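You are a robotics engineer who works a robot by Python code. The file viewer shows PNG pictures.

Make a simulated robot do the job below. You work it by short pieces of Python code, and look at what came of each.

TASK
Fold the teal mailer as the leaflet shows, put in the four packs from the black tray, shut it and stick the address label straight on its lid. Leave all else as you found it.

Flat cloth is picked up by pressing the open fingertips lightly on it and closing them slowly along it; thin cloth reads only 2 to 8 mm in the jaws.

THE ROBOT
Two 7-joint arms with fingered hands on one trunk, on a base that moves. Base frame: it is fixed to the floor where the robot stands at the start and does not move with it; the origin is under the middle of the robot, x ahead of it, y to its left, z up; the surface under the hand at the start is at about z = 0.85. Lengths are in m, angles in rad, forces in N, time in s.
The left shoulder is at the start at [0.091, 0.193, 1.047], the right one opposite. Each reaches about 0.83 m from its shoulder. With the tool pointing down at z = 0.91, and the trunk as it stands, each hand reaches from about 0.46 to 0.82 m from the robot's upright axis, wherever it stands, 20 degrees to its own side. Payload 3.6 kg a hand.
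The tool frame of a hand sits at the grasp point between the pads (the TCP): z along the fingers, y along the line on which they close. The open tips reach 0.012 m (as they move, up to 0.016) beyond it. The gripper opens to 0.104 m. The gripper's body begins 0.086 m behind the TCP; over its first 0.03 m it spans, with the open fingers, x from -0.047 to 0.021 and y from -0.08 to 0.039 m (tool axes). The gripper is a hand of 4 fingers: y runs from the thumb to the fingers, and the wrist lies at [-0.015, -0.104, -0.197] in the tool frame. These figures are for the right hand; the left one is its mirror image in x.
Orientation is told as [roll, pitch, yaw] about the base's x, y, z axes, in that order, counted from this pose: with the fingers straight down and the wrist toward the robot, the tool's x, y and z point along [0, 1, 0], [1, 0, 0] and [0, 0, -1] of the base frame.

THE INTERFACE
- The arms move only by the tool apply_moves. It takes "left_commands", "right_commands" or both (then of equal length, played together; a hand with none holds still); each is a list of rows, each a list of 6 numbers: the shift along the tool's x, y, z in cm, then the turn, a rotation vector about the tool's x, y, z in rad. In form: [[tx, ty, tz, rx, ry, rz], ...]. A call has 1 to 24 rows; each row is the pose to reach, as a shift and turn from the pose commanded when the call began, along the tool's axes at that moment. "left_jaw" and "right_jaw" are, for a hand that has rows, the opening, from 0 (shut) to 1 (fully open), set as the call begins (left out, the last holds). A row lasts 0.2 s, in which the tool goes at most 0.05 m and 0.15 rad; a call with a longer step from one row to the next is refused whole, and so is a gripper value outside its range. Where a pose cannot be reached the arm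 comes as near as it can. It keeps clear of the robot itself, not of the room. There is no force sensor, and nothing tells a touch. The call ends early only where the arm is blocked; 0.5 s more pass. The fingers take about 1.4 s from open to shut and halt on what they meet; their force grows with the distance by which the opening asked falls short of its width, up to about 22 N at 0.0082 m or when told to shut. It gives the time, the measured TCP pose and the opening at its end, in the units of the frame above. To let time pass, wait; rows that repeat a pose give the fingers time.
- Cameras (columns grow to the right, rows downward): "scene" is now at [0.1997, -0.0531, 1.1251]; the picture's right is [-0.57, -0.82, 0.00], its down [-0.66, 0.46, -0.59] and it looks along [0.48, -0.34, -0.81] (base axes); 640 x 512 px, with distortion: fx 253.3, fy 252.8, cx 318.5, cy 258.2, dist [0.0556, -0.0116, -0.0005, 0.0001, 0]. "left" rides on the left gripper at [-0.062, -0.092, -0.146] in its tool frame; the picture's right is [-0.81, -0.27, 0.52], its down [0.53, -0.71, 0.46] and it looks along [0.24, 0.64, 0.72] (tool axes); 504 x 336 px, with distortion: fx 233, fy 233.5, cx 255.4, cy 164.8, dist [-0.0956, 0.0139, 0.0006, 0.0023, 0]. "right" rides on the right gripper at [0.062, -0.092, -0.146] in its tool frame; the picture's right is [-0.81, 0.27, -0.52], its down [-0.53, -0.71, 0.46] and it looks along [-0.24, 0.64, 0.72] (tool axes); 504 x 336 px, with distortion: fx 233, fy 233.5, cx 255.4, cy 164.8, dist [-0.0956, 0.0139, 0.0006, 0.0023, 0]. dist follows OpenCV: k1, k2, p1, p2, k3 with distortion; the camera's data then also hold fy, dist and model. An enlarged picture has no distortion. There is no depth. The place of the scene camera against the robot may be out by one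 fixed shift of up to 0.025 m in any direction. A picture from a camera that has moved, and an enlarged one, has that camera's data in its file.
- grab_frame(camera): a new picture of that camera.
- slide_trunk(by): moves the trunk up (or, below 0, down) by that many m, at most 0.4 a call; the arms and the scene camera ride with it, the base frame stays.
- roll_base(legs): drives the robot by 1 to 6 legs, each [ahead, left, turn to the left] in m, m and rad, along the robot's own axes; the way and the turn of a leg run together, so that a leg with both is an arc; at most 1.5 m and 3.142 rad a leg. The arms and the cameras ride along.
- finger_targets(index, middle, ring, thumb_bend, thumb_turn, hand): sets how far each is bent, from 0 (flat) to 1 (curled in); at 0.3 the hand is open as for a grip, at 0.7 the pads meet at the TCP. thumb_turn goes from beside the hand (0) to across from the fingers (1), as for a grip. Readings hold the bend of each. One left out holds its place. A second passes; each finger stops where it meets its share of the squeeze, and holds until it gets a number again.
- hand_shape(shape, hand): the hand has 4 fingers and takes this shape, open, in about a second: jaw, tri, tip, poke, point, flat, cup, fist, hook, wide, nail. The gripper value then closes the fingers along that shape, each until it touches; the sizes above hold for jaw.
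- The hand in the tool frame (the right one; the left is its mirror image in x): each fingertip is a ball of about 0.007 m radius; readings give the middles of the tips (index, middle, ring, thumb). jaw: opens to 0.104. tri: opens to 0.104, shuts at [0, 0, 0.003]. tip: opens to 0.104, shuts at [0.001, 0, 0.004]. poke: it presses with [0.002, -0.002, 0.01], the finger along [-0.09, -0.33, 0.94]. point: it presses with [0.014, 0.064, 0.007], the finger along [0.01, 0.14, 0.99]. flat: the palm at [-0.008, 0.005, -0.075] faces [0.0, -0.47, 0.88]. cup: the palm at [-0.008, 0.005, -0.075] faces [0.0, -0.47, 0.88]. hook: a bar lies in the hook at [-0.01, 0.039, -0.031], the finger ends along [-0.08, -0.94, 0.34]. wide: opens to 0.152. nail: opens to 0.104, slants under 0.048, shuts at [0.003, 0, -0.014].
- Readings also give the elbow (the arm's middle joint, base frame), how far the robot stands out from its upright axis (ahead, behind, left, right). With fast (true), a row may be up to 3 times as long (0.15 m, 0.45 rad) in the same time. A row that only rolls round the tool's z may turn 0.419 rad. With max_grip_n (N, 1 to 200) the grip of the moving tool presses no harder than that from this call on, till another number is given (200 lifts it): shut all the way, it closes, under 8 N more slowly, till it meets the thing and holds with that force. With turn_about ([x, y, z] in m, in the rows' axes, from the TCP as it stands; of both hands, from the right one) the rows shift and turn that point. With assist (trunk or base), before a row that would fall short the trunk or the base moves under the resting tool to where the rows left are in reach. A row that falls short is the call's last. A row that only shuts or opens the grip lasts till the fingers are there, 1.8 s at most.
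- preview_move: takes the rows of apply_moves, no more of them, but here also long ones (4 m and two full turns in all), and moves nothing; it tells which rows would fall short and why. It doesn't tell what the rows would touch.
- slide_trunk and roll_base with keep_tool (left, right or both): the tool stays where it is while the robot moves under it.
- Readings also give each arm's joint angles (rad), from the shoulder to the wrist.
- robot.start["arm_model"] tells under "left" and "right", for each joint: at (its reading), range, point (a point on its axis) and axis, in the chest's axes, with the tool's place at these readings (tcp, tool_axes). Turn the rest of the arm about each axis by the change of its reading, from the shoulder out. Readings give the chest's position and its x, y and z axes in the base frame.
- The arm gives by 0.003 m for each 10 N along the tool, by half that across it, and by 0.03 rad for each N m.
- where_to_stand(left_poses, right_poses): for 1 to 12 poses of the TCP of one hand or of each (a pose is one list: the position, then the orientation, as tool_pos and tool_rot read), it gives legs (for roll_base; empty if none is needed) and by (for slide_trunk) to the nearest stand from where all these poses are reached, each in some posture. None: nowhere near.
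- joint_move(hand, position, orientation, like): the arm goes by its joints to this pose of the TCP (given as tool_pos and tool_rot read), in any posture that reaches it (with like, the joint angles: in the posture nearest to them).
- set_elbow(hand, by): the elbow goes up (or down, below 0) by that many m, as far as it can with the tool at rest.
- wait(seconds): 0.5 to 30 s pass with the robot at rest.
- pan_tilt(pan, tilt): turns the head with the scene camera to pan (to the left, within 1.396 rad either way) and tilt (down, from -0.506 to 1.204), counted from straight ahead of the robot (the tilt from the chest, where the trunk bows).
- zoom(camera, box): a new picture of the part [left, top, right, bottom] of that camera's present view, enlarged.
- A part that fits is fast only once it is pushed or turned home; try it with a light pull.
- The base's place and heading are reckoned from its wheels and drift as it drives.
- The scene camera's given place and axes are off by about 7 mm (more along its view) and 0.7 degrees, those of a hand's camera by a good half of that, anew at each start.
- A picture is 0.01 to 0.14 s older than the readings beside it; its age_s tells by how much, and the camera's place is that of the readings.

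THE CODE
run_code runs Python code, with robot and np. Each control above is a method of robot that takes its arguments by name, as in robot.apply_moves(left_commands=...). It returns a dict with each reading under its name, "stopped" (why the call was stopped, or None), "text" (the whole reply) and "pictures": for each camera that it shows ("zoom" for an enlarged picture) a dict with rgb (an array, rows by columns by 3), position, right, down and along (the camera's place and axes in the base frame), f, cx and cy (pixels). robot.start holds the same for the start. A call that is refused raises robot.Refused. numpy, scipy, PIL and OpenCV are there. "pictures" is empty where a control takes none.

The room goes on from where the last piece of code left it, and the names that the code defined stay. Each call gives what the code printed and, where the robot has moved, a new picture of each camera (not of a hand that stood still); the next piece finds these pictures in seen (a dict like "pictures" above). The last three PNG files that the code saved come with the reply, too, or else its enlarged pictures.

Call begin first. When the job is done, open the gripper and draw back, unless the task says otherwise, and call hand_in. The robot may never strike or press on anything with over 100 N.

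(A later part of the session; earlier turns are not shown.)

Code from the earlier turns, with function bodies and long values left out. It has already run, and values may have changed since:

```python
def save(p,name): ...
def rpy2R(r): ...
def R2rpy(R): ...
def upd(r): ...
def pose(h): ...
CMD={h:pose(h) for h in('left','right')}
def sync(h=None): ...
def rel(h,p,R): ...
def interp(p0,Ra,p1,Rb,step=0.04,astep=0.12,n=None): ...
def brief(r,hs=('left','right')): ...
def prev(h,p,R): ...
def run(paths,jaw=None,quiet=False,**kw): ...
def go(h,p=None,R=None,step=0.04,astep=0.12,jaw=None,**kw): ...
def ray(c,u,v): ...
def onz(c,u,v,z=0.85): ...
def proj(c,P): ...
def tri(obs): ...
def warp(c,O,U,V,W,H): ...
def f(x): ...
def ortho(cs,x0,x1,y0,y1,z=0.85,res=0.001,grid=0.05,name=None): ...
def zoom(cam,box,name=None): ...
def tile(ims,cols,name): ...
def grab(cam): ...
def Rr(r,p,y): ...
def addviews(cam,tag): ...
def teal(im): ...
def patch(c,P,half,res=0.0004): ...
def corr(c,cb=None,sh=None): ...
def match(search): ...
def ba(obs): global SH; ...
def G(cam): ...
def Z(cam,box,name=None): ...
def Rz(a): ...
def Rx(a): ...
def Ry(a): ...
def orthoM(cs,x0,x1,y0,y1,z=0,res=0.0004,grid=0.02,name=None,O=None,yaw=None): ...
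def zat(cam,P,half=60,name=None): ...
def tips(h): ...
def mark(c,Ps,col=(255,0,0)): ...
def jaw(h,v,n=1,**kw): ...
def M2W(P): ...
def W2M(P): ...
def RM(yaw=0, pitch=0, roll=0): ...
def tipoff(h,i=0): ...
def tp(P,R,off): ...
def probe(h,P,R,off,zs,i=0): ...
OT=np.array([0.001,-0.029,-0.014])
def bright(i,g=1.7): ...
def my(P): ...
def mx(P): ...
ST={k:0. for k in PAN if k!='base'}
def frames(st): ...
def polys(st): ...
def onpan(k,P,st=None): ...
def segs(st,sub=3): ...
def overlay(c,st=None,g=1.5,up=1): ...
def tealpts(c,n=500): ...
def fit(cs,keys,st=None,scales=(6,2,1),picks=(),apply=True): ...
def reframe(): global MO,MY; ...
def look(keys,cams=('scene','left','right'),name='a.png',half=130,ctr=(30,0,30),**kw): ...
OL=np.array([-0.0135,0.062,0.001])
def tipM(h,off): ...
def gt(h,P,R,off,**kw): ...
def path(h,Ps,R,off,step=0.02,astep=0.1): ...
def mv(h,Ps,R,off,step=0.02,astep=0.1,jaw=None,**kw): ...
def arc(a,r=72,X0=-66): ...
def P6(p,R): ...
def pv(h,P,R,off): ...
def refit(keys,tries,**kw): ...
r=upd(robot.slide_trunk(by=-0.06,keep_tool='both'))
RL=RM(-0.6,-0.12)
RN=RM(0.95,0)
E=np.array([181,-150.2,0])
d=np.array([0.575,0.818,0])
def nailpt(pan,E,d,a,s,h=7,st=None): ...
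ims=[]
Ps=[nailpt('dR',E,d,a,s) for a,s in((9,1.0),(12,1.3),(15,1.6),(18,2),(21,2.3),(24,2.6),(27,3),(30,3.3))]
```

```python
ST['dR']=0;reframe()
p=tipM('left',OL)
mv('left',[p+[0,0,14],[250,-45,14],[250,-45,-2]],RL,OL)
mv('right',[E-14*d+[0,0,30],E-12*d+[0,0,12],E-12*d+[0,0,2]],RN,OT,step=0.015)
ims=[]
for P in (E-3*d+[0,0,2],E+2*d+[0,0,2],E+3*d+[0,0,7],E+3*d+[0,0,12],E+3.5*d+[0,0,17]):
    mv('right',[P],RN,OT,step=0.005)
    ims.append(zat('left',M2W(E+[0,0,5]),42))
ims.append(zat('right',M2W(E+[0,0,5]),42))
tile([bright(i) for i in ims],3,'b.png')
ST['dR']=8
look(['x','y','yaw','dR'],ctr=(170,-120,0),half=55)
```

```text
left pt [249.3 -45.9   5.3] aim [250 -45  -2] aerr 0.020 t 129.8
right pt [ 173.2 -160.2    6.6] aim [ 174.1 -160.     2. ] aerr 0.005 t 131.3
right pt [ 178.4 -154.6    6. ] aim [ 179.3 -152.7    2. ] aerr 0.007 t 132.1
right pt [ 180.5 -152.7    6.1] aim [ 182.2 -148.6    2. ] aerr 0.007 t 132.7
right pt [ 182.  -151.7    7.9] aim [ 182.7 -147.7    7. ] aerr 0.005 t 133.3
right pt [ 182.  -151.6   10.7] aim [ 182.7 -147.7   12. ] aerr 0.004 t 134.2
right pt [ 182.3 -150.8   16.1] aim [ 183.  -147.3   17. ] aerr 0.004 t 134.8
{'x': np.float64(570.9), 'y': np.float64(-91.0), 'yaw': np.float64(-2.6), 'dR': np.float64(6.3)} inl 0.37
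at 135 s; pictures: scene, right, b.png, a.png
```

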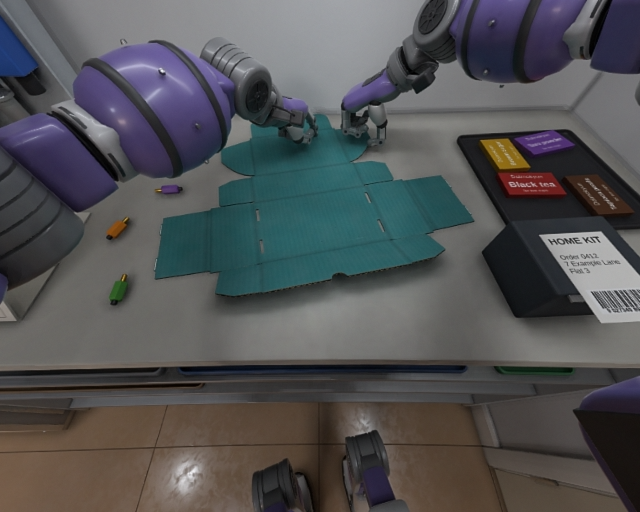

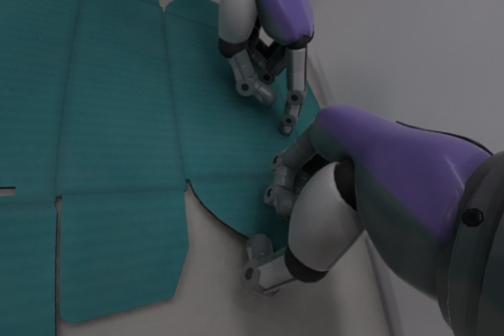

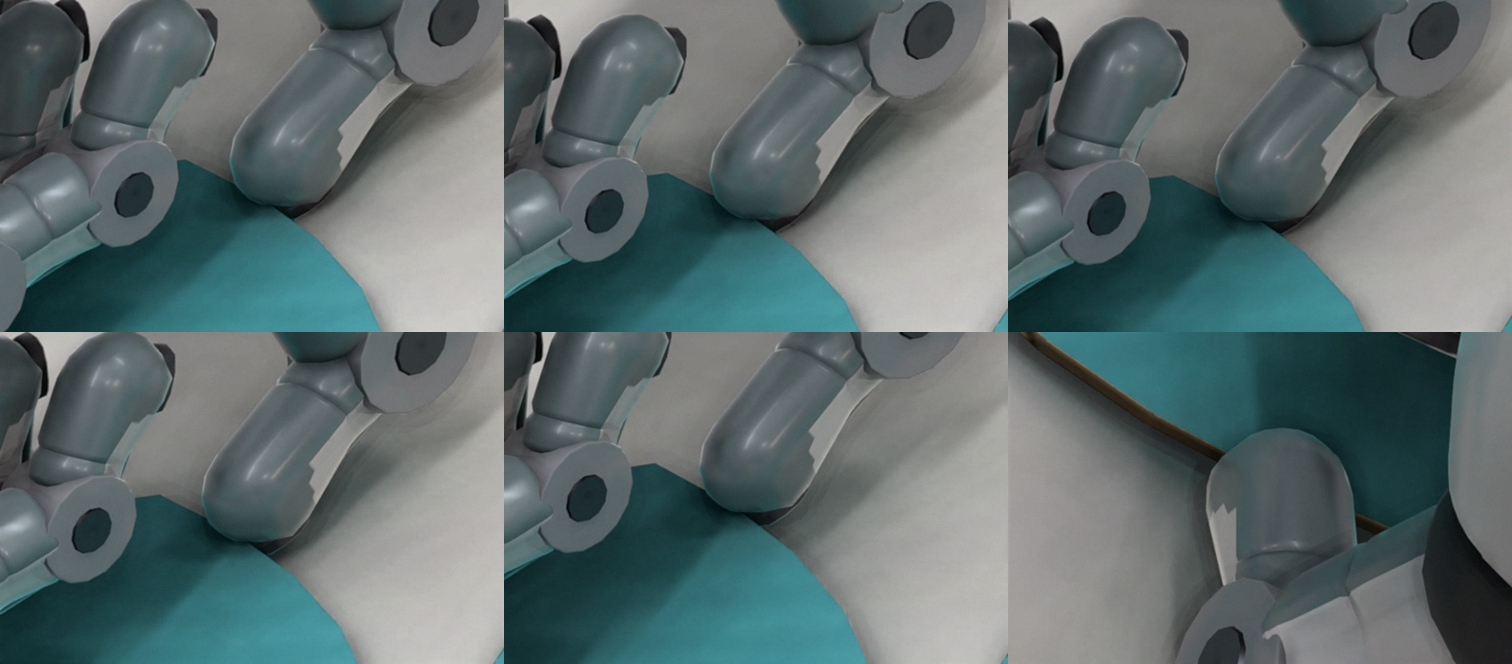

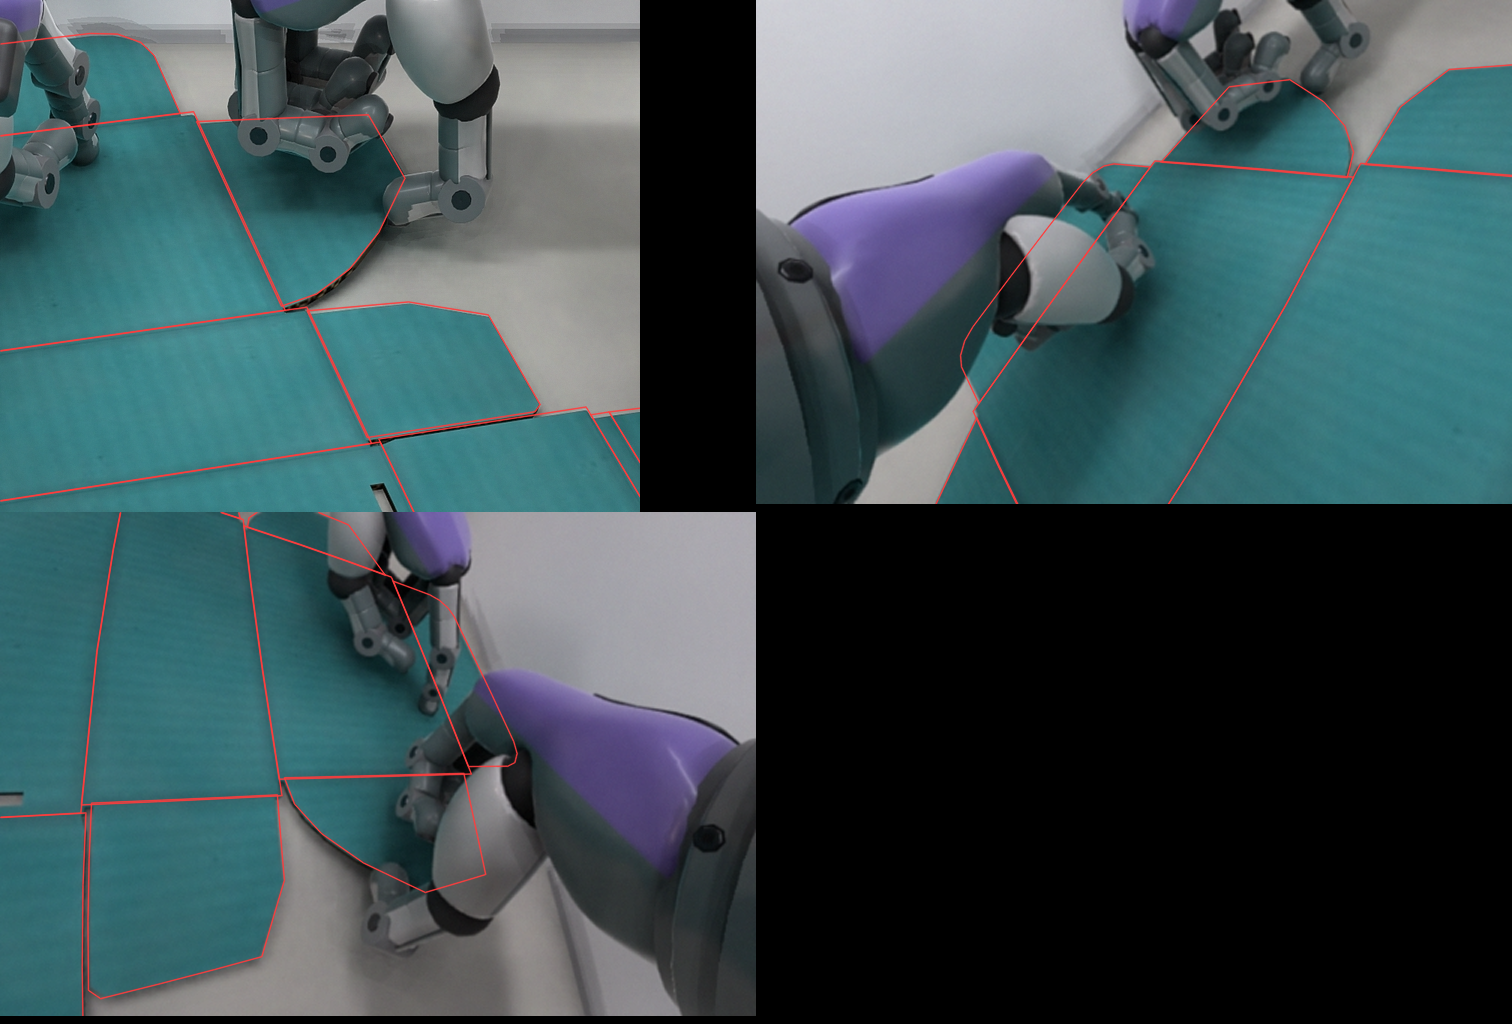

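```python
reframe()
def toloc(pan,P,st=None):
    R,t=frames(st or ST)[pan];return R.T@(M2W(P)-t)*1000
L=toloc('dR',tipM('right',OT));print(L)
def swing(pan,L,angs,dL=None):
    out=[]
    for i,a in enumerate(angs):
        st=dict(ST);st[pan]=a
        out.append(onpan(pan,L+(0 if dL is None else np.array(dL)*(i+1)/len(angs)),st))
    return out
mv('right',swing('dR',L,np.arange(10,33,3.),dL=[0,-1,0]),RN,OT,step=0.005)
ST['dR']=30
look(['x','y','yaw','dR'],ctr=(170,-120,0),half=55)
```

```text
[ 178.8794 -148.7335   10.6821]
right pt [ 178.  -140.5   36.7] aim [ 178.9 -136.1   37.1] aerr 0.006 t 136.7
{'x': np.float64(571.6), 'y': np.float64(-87.7), 'yaw': np.float64(-2.9), 'dR': np.float64(30.8)} inl 0.4
at 137 s; pictures: scene, right, left, a.png
```

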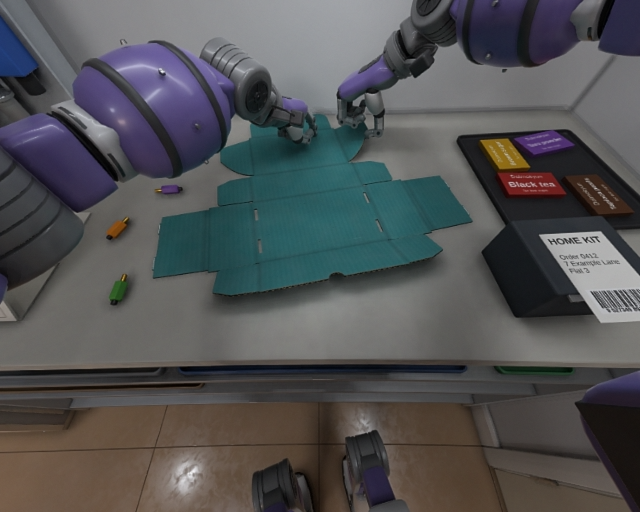

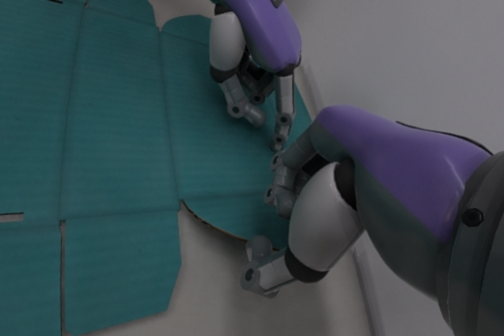

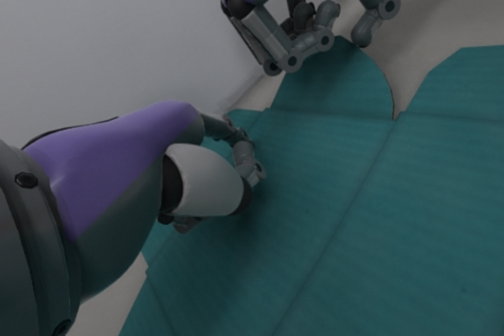

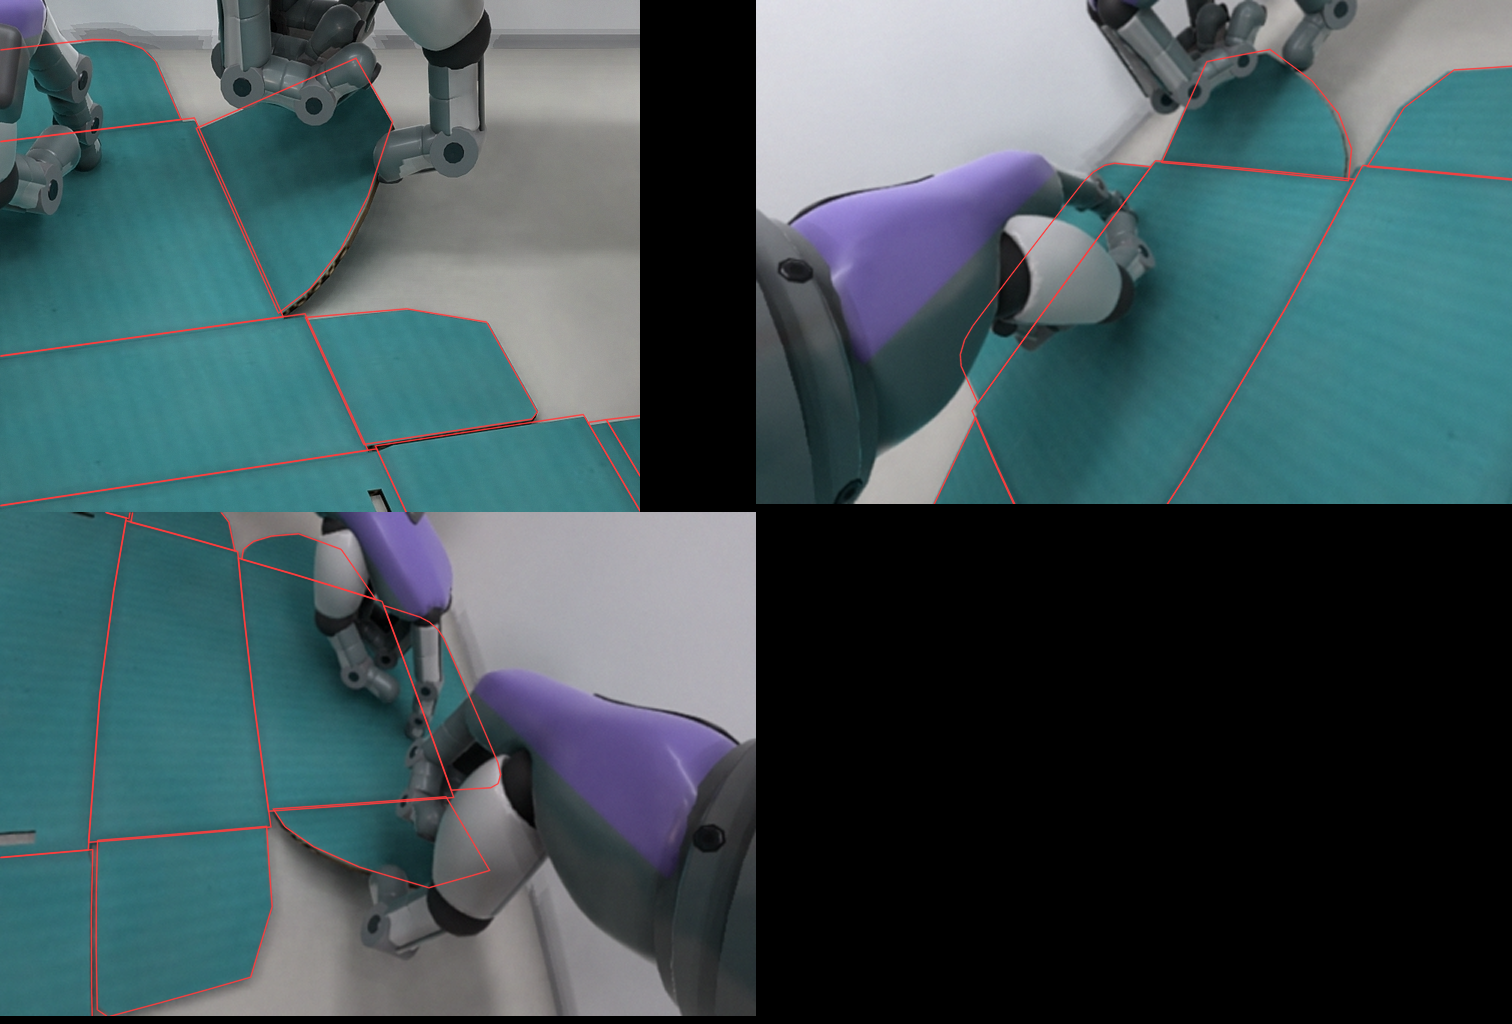

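```python
reframe()
L=toloc('dR',tipM('right',OT));print(L)
mv('right',swing('dR',L,np.arange(34,57,3.),dL=[0,-1,0]),RN,OT,step=0.005)
ST['dR']=55
look(['x','y','yaw','dR'],ctr=(170,-120,0),half=55,name='b.png')
p=tipM('right',OT)
mv('right',[p+[-8,-14,6],p+[-20,-50,10]],RN,OT,step=0.008)
ST['dR']=25
look(['x','y','yaw','dR'],ctr=(170,-120,0),half=55)
```

```text
[ 179.1408 -151.725     9.65  ]
right pt [ 176.6 -124.5   54.7] aim [ 179.2 -120.    51.9] aerr 0.006 t 138.6
{'x': np.float64(574.0), 'y': np.float64(-84.4), 'yaw': np.float64(-3.4), 'dR': np.float64(59.4)} inl 0.37
right pt [ 157.8 -171.2   60. ] aim [ 159.2 -170.    61.9] aerr 0.004 t 141.2
{'x': np.float64(573.0), 'y': np.float64(-84.9), 'yaw': np.float64(-3.4), 'dR': np.float64(29.2)} inl 0.41
at 141 s; pictures: scene, right, b.png, a.png
```

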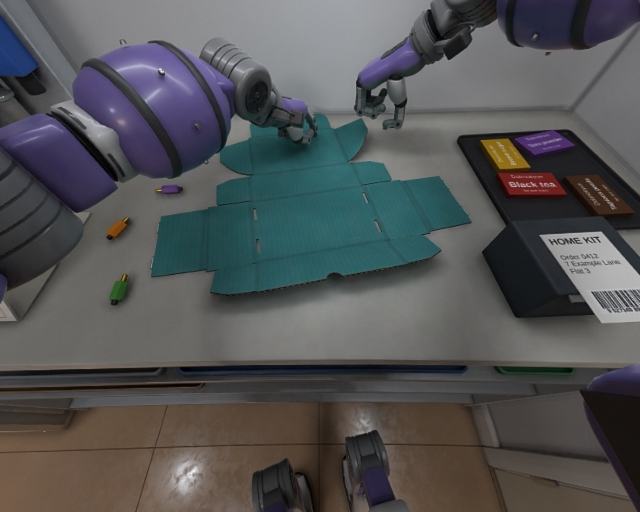

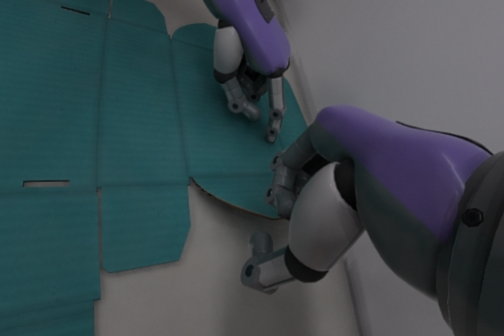

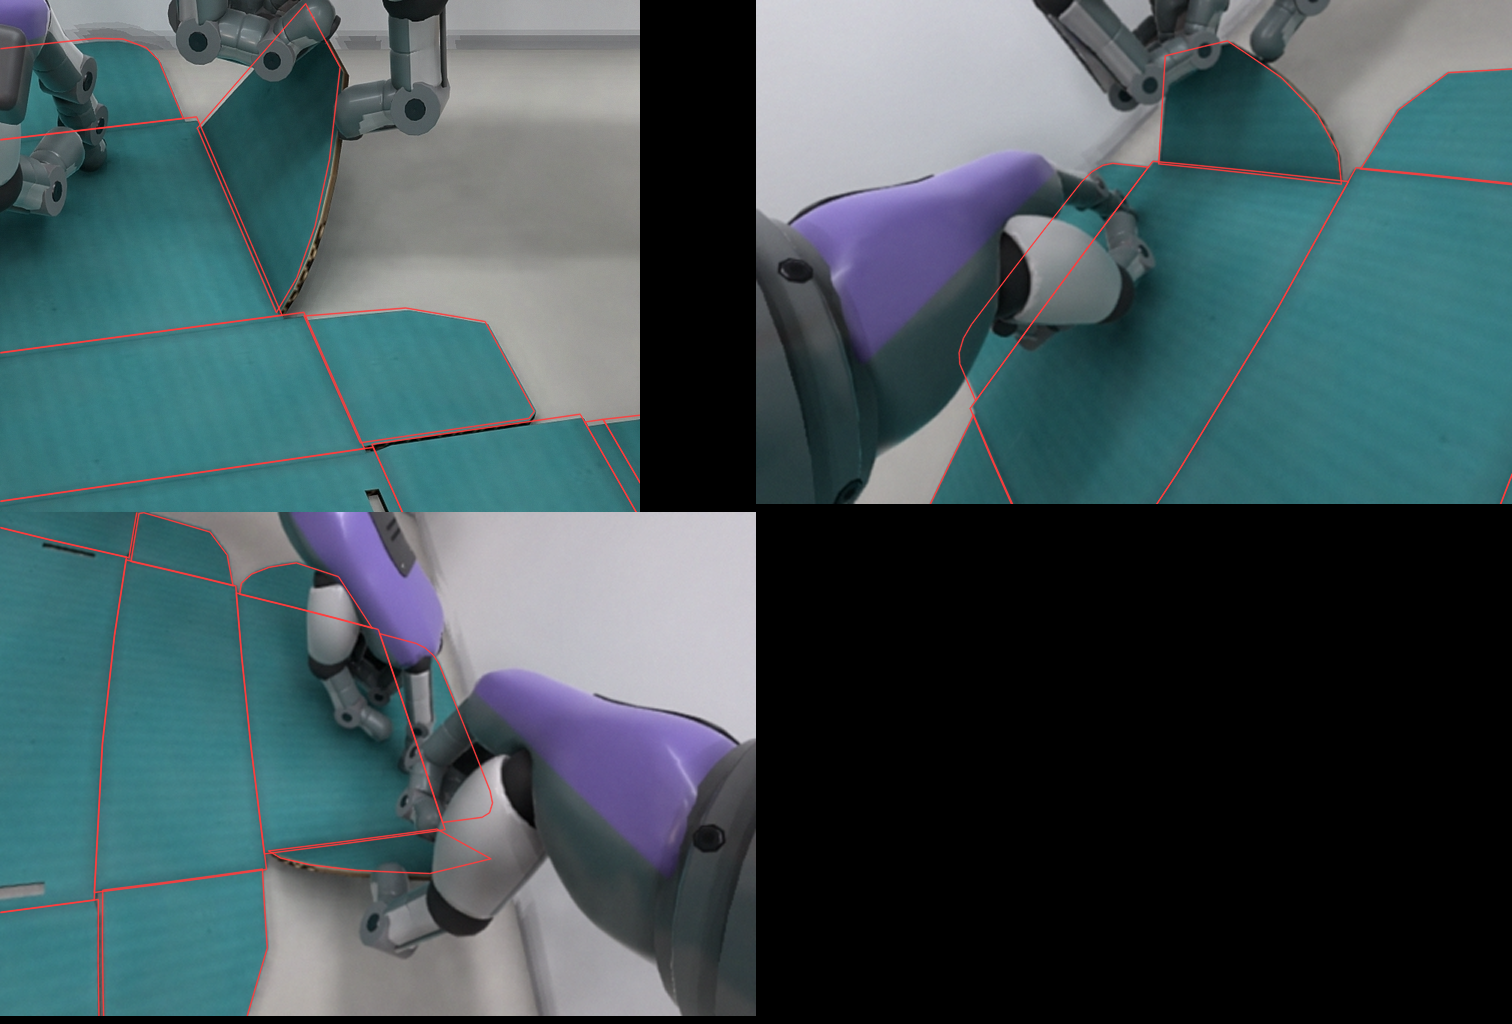

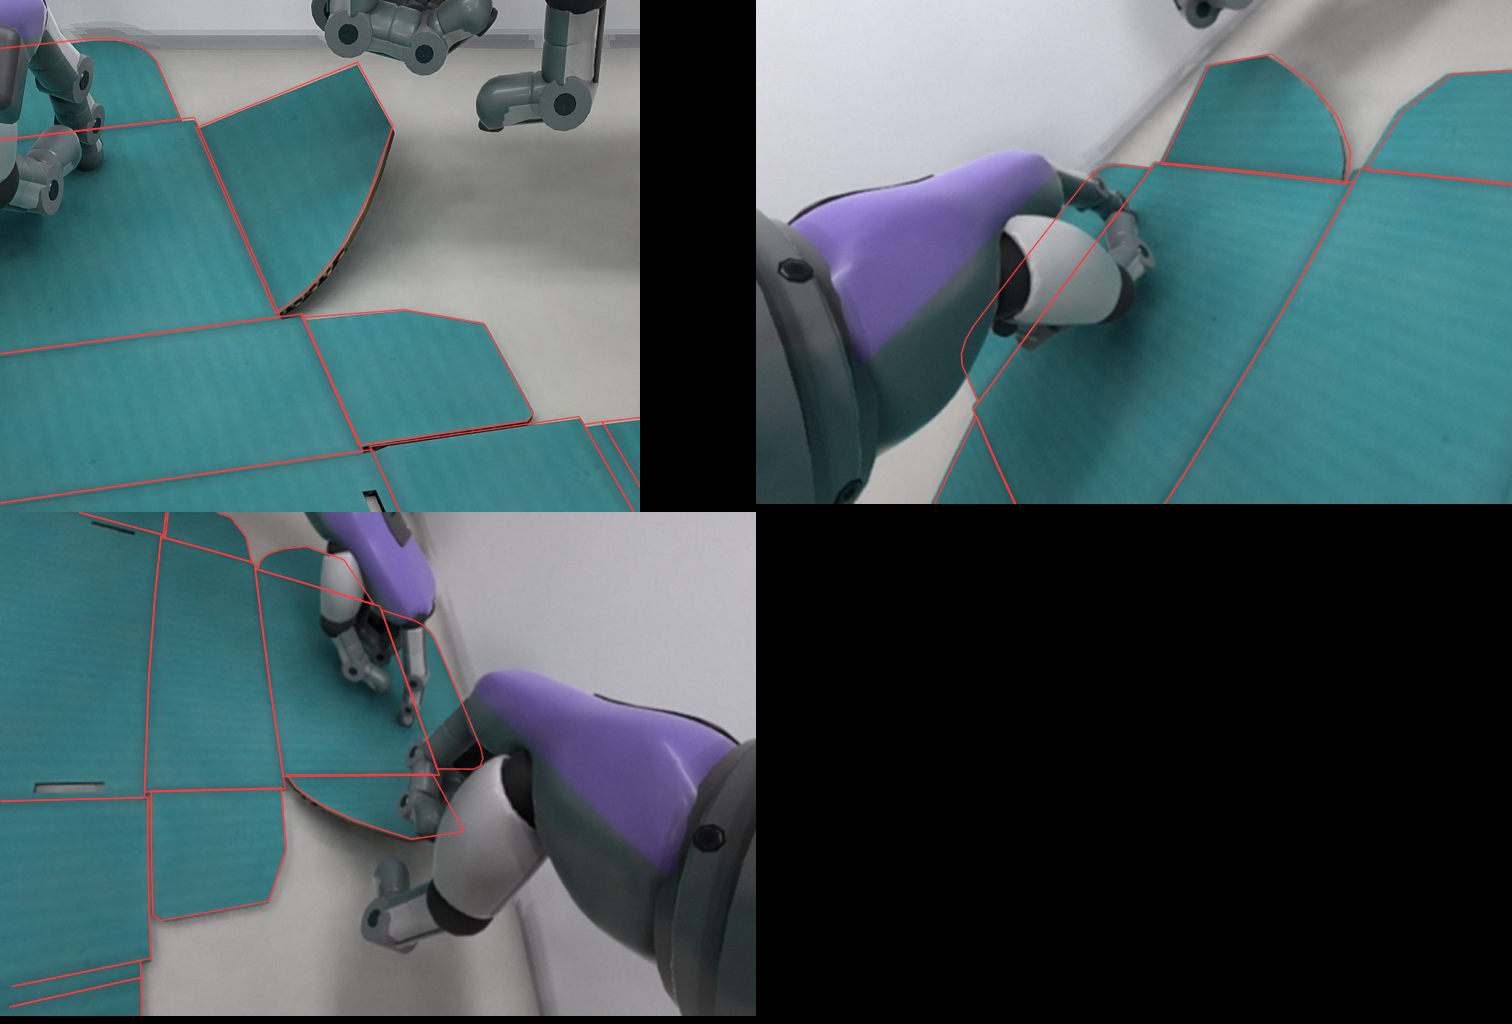

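```python
reframe()
p=tipM('left',OL)
RL=RM(-0.5,-0.05)
mv('left',[p+[0,0,30],[5,15,45],[5,15,14],[5,15,0]],RL,OL)
mv('right',[[110,-200,110]],RN,OT)
r=upd(robot.hand_shape(shape='flat',hand='right'));print(r['right_fingertips'],r['right_bend'])
OF=np.array(r['right_fingertips'][1])
for yaw in (0.95,1.15,1.3):
    print(yaw,pv('right',[205,-125,6],RM(yaw,-0.05),OF))
print(pv('right',[100,-90,150],RM(1.5,-0.05),OF))
print(pv('right',[-10,-90,115],RM(1.5,-0.05),OF))
a=zat('scene',pose('right')[0]+[0,0,0.04],100,'a.png')
```

```text
left pt [ 4.7 13.1  4.8] aim [ 5 15  0] aerr 0.019 t 145.2
right pt [ 108.8 -199.   108.2] aim [ 110 -200  110] aerr 0.004 t 146.5
[[0.0109, 0.0932, -0.0198], [-0.0099, 0.1042, -0.0168], [-0.0315, 0.0892, -0.0149], [0.0473, 0.0513, -0.0456]] [0.03, 0.01, 0.07, 0.34, 0.25]
0.95 every row is in reach
1.15 every row is in reach
1.3 every row is in reach
every row is in reach
every row is in reach
at 147 s; pictures: scene, right, left, a.png
```

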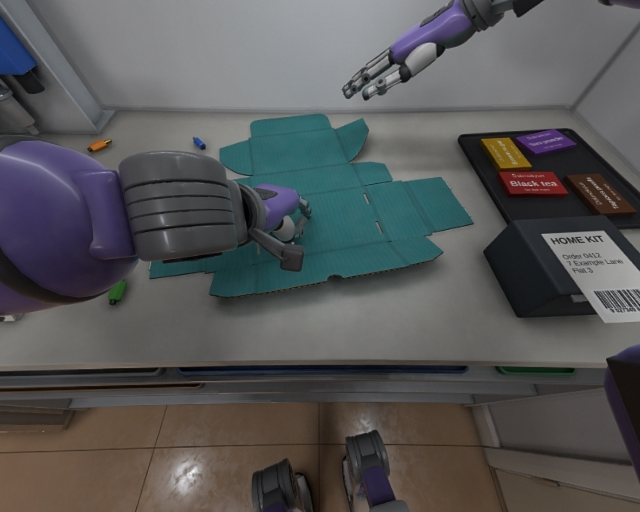

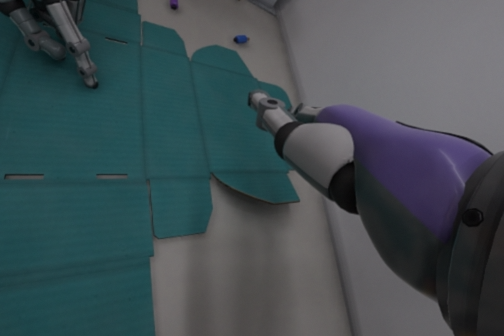

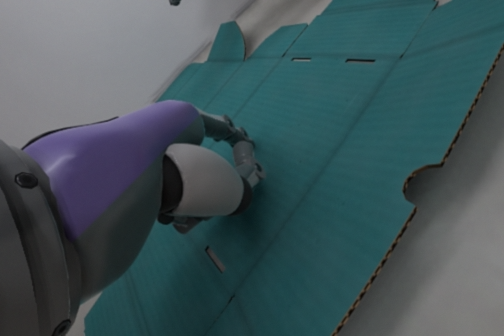

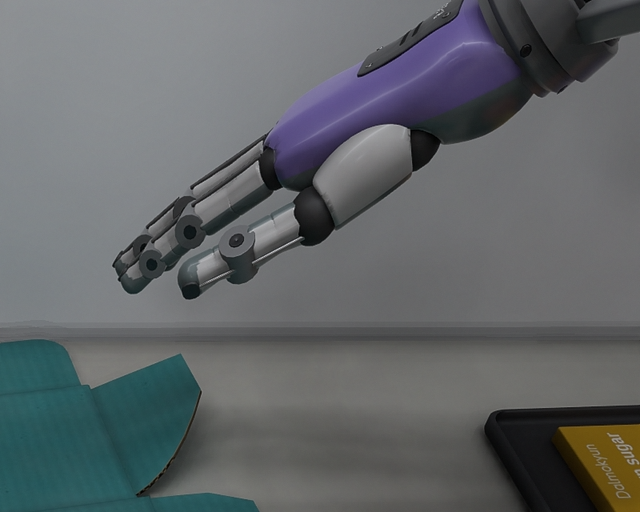

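```python
mv('left',[[5,15,25],[5,15,60]],RL,OL)
r=upd(robot.hand_shape(shape='jaw',hand='left'));r=jaw('left',1.0);print(r['left_fingertips'])
O0=np.zeros(3)
RH=RM(-0.55,0)
print(pv('left',[-52,25,7],RH,O0))
mv('left',[[-52,25,55],[-52,25,18],[-52,25,6]],RH,O0,step=0.012)
print(W2M(tips('left')).round(1))
RS=RM(1.2,-0.25)
print(pv('right',[208,-133,12],RS,OF))
mv('right',[[185,-190,70],[190,-180,12]],RS,OF,step=0.015)
print(W2M(tips('right')).round(1))
ST['F']=5
look(['x','y','yaw','dR','F'],ctr=(100,-80,0),half=120);reframe()
```

```text
left pt [ 4.6 14.9 59.3] aim [ 5 15 60] aerr 0.002 t 148.7
[[-0.0064, 0.0578, 0.0027], [0.0102, 0.0587, 0.0038], [0.0271, 0.059, 0.0], [-0.0003, -0.0586, 0.0017]]
every row is in reach
left pt [-51.1  22.5  12.8] aim [-52  25   6] aerr 0.019 t 152.3
[[  -5.   -13.    11.1]
 [   4.9    1.1   11.2]
 [  14.1   14.4   14. ]
 [-104.3   53.3   10.2]]
every row is in reach
right pt [ 191.1 -179.1   10.1] aim [ 190 -180   12] aerr 0.003 t 154.9
[[ 166.8 -180.2   14.9]
 [ 191.6 -178.2   12.8]
 [ 208.6 -194.4   15.3]
 [ 125.5 -209.9   28.7]]
{'x': np.float64(566.6), 'y': np.float64(-85.3), 'yaw': np.float64(-3.2), 'dR': np.float64(29.4), 'F': np.float64(1.8)} inl 0.58
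at 155 s; pictures: scene, right, left, a.png
```

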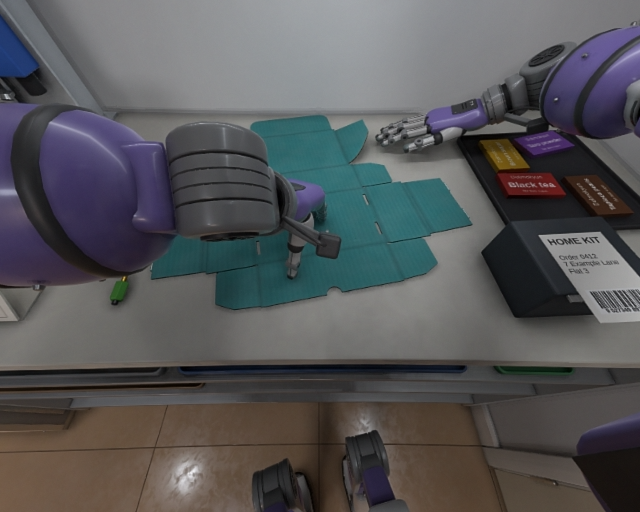

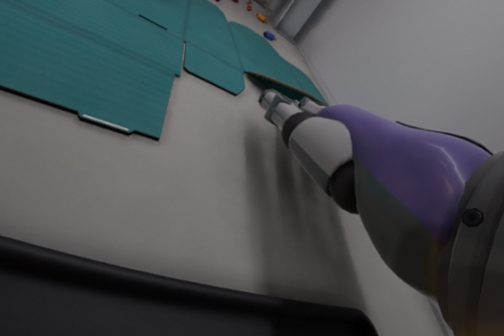

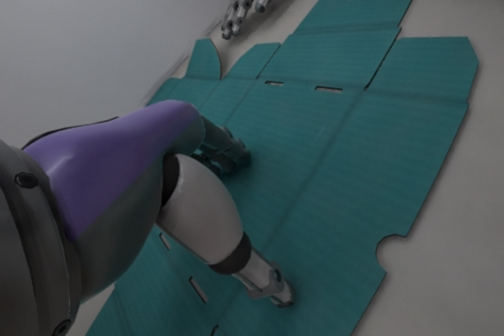

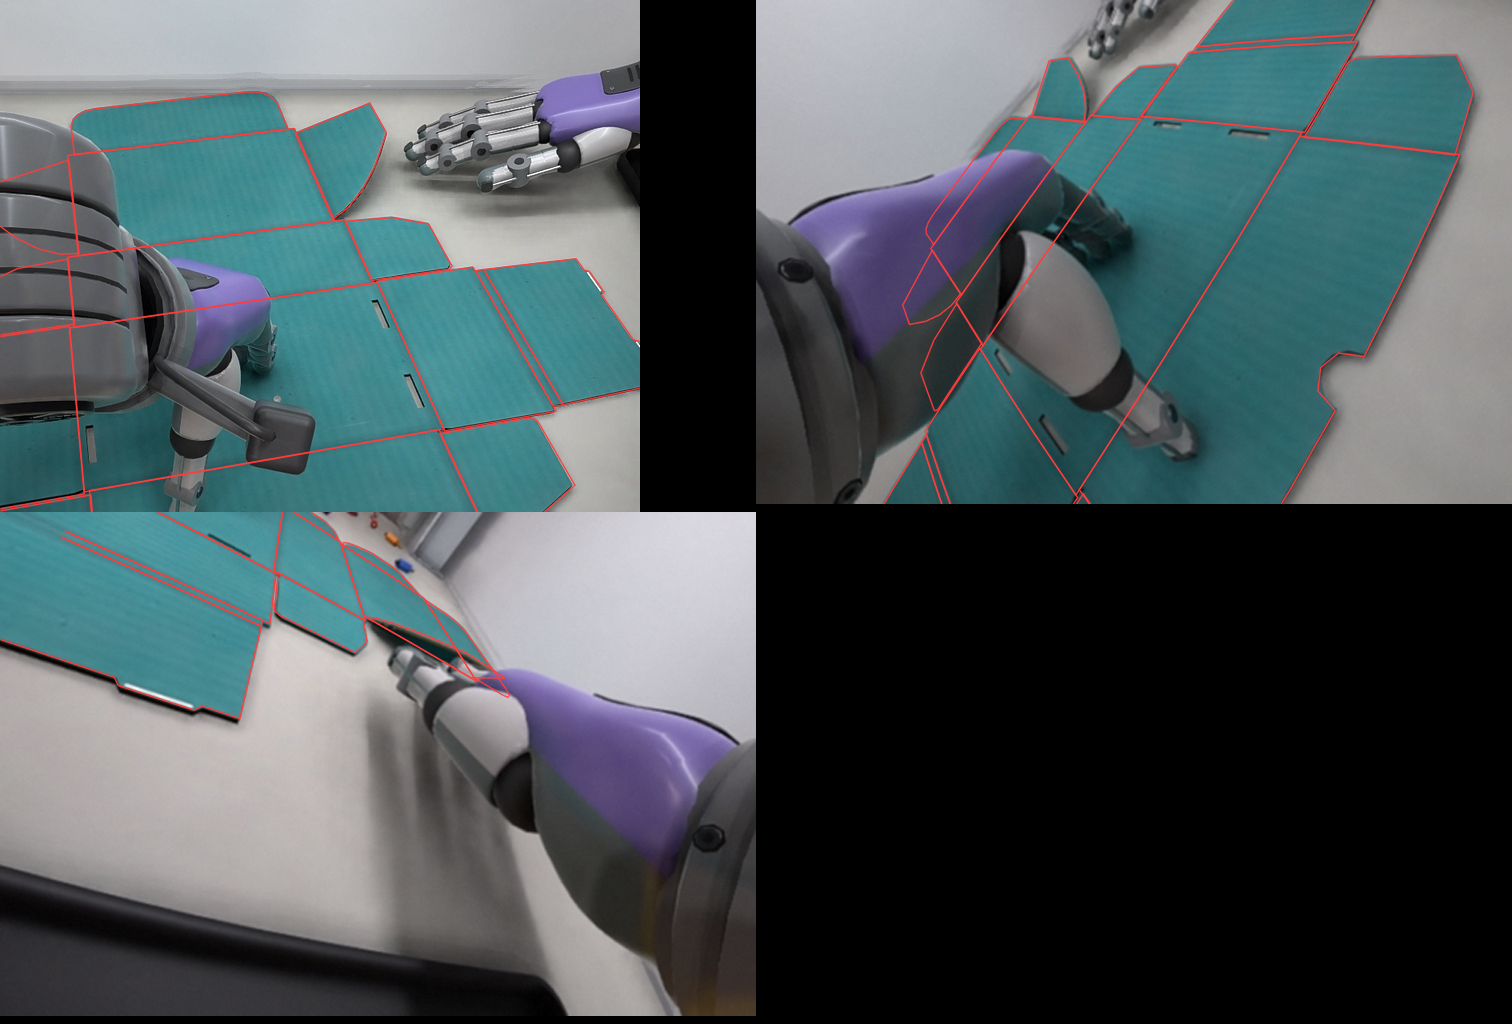

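```python
p=tipM('left',O0);mv('left',[[p[0],p[1],8]],RH,O0)
mv('right',[[208,-135,11],[210,-120,18],[209,-108,35],[203,-100,60]],RS,OF,step=0.008)
ST['B']=12;ST['lid']=5
refit(['x','y','yaw','B','lid','dR'],[{'B':range(-10,16,4),'lid':range(-4,12,4)}])
print(W2M(tips('right')).round(1))
```

```text
left pt [-45.   24.6  12.2] aim [-45.6  26.    8. ] aerr 0.022 t 158.0
right pt [ 204.5 -102.3   57.6] aim [ 203 -100   60] aerr 0.010 t 161.7
{'x': np.float64(571.9), 'y': np.float64(-80.6), 'yaw': np.float64(0.7), 'B': np.float64(19.8), 'lid': np.float64(5.6), 'dR': np.float64(59.3)} inl 0.47
[[ 180.8 -102.5   64. ]
 [ 205.  -101.3   60.3]
 [ 222.  -117.6   62.8]
 [ 138.8 -132.6   76.8]]
at 162 s; pictures: scene, right, left, a.png
```

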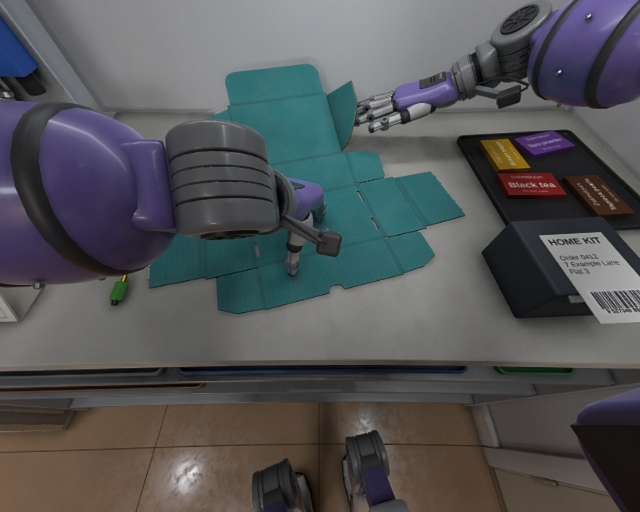

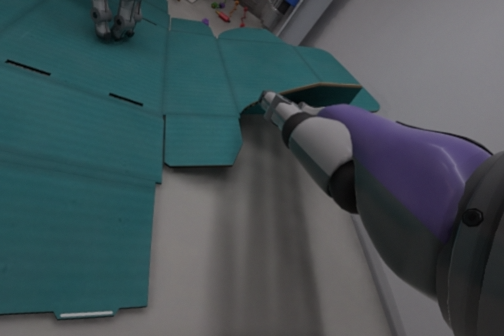

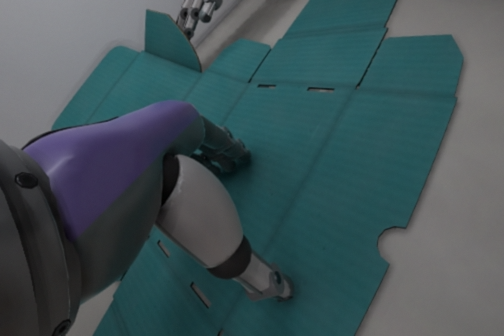

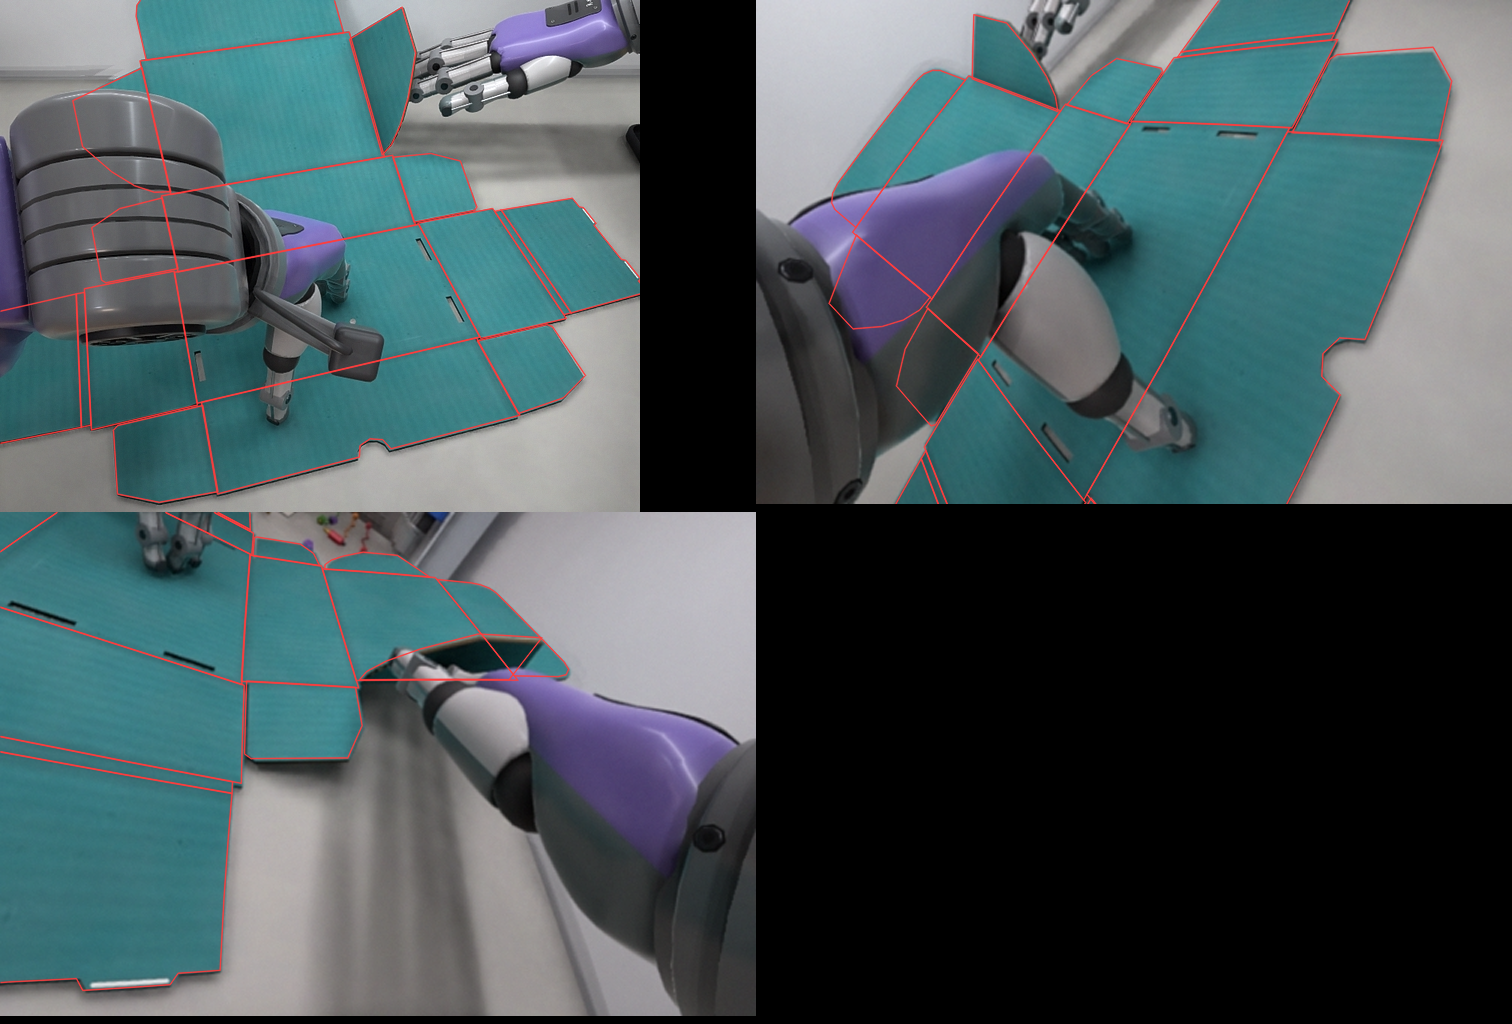

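```python
reframe()
OI=np.array([0.0109,0.0932,-0.0198])
def Rcur(h): return CMD[h][1]
Li=toloc('lid',tipM('right',OI));print(Li,toloc('lid',tipM('right',OF)))
angs=np.arange(24,62,4.)
Ps=swing('B',Li,[0])
def swing2(pan,hinge,L,angs):
    out=[]
    for a in angs:
        st=dict(ST);st[hinge]=a;out.append(onpan(pan,L,st))
    return out
Ps=swing2('lid','B',Li,angs);print(np.round(Ps,0))
mv('right',Ps,Rcur('right'),OI,step=0.012)
ST['B']=60
refit(['x','y','yaw','B','lid','dR'],[{'B':range(-12,13,4),'lid':range(-4,12,4)}])
print([toloc('lid',q).round(1) for q in W2M(tips('right'))])
```

```text
[ 183.1083 -119.7765   17.5723] [ 204.4291 -118.3879    7.27  ]
[[ 162. -120.   67.]
 [ 157. -120.   74.]
 [ 152. -120.   80.]
 [ 146. -120.   86.]
 [ 140. -120.   91.]
 [ 133. -120.   96.]
 [ 126. -120.  101.]
 [ 119. -120.  104.]
 [ 112. -120.  108.]
 [ 104. -120.  111.]]
right pt [ 106.2 -120.5  109.3] aim [ 103.9 -119.8  110.8] aerr 0.005 t 166.4
{'x': np.float64(571.5), 'y': np.float64(-79.8), 'yaw': np.float64(1.0), 'B': np.float64(69.3), 'lid': np.float64(-120.6), 'dR': np.float64(66.6)} inl 0.32
[array([ 112.4, -119.6,   38.4]), array([ 127.7, -119.6,   56.8]), array([ 135.9, -137.2,   70.6]), array([  72.9, -146.2,   13.3])]
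at 167 s; pictures: scene, right, a.png
```

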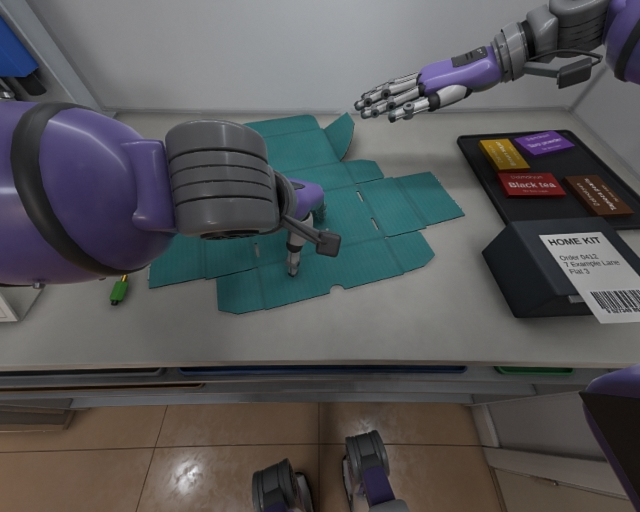

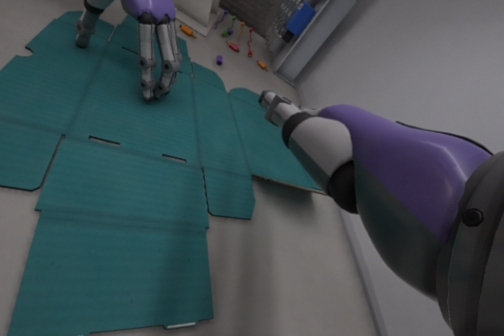

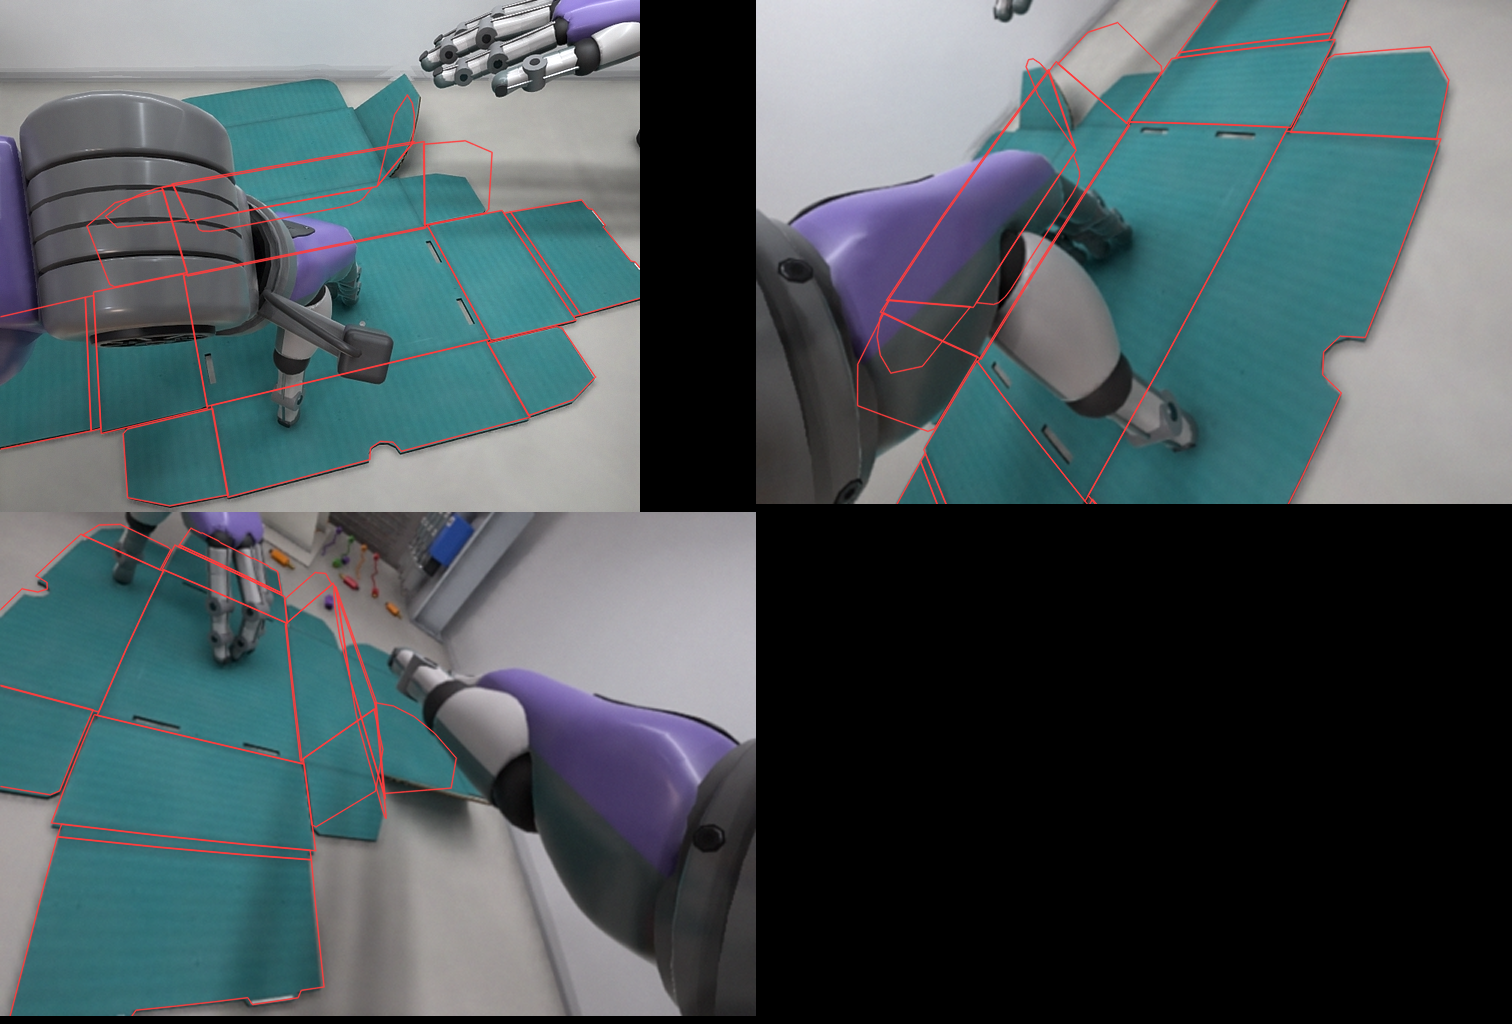

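```python
ST.update(B=0,lid=0,dR=40)
mv('right',[[110,-200,130]],RM(1.3,-0.1),OF)
refit(['x','y','yaw','B','lid','dR'],[{'dR':range(-12,25,4)}]);reframe()
r=upd(robot.hand_shape(shape='tip',hand='right'))
for j in (0.5,0.2,0):
    r=jaw('right',j);print(j,r['right_finger_gap'],r['right_fingertips'])
r=jaw('right',0.45)
```

```text
right pt [ 110.7 -203.3  127.4] aim [ 110 -200  130] aerr 0.007 t 170.0
{'x': np.float64(571.3), 'y': np.float64(-80.3), 'yaw': np.float64(0.6), 'B': np.float64(-0.1), 'lid': np.float64(-0.2), 'dR': np.float64(45.9)} inl 0.48
0.5 0.0523 [[-0.0007, 0.0323, 0.0044], [-0.0084, -0.0038, -0.0462], [-0.0251, -0.0064, -0.0551], [-0.0004, -0.0336, 0.0027]]
0.2 0.0218 [[0.0, 0.0169, 0.0029], [-0.0084, -0.0038, -0.0462], [-0.0251, -0.0064, -0.0551], [-0.0008, -0.0182, 0.0018]]
0 0.0004 [[0.0028, 0.0043, 0.0032], [-0.0084, -0.0038, -0.0462], [-0.0245, -0.0072, -0.0556], [0.0006, -0.0056, 0.0038]]
at 179 s; pictures: scene, right, a.png
```

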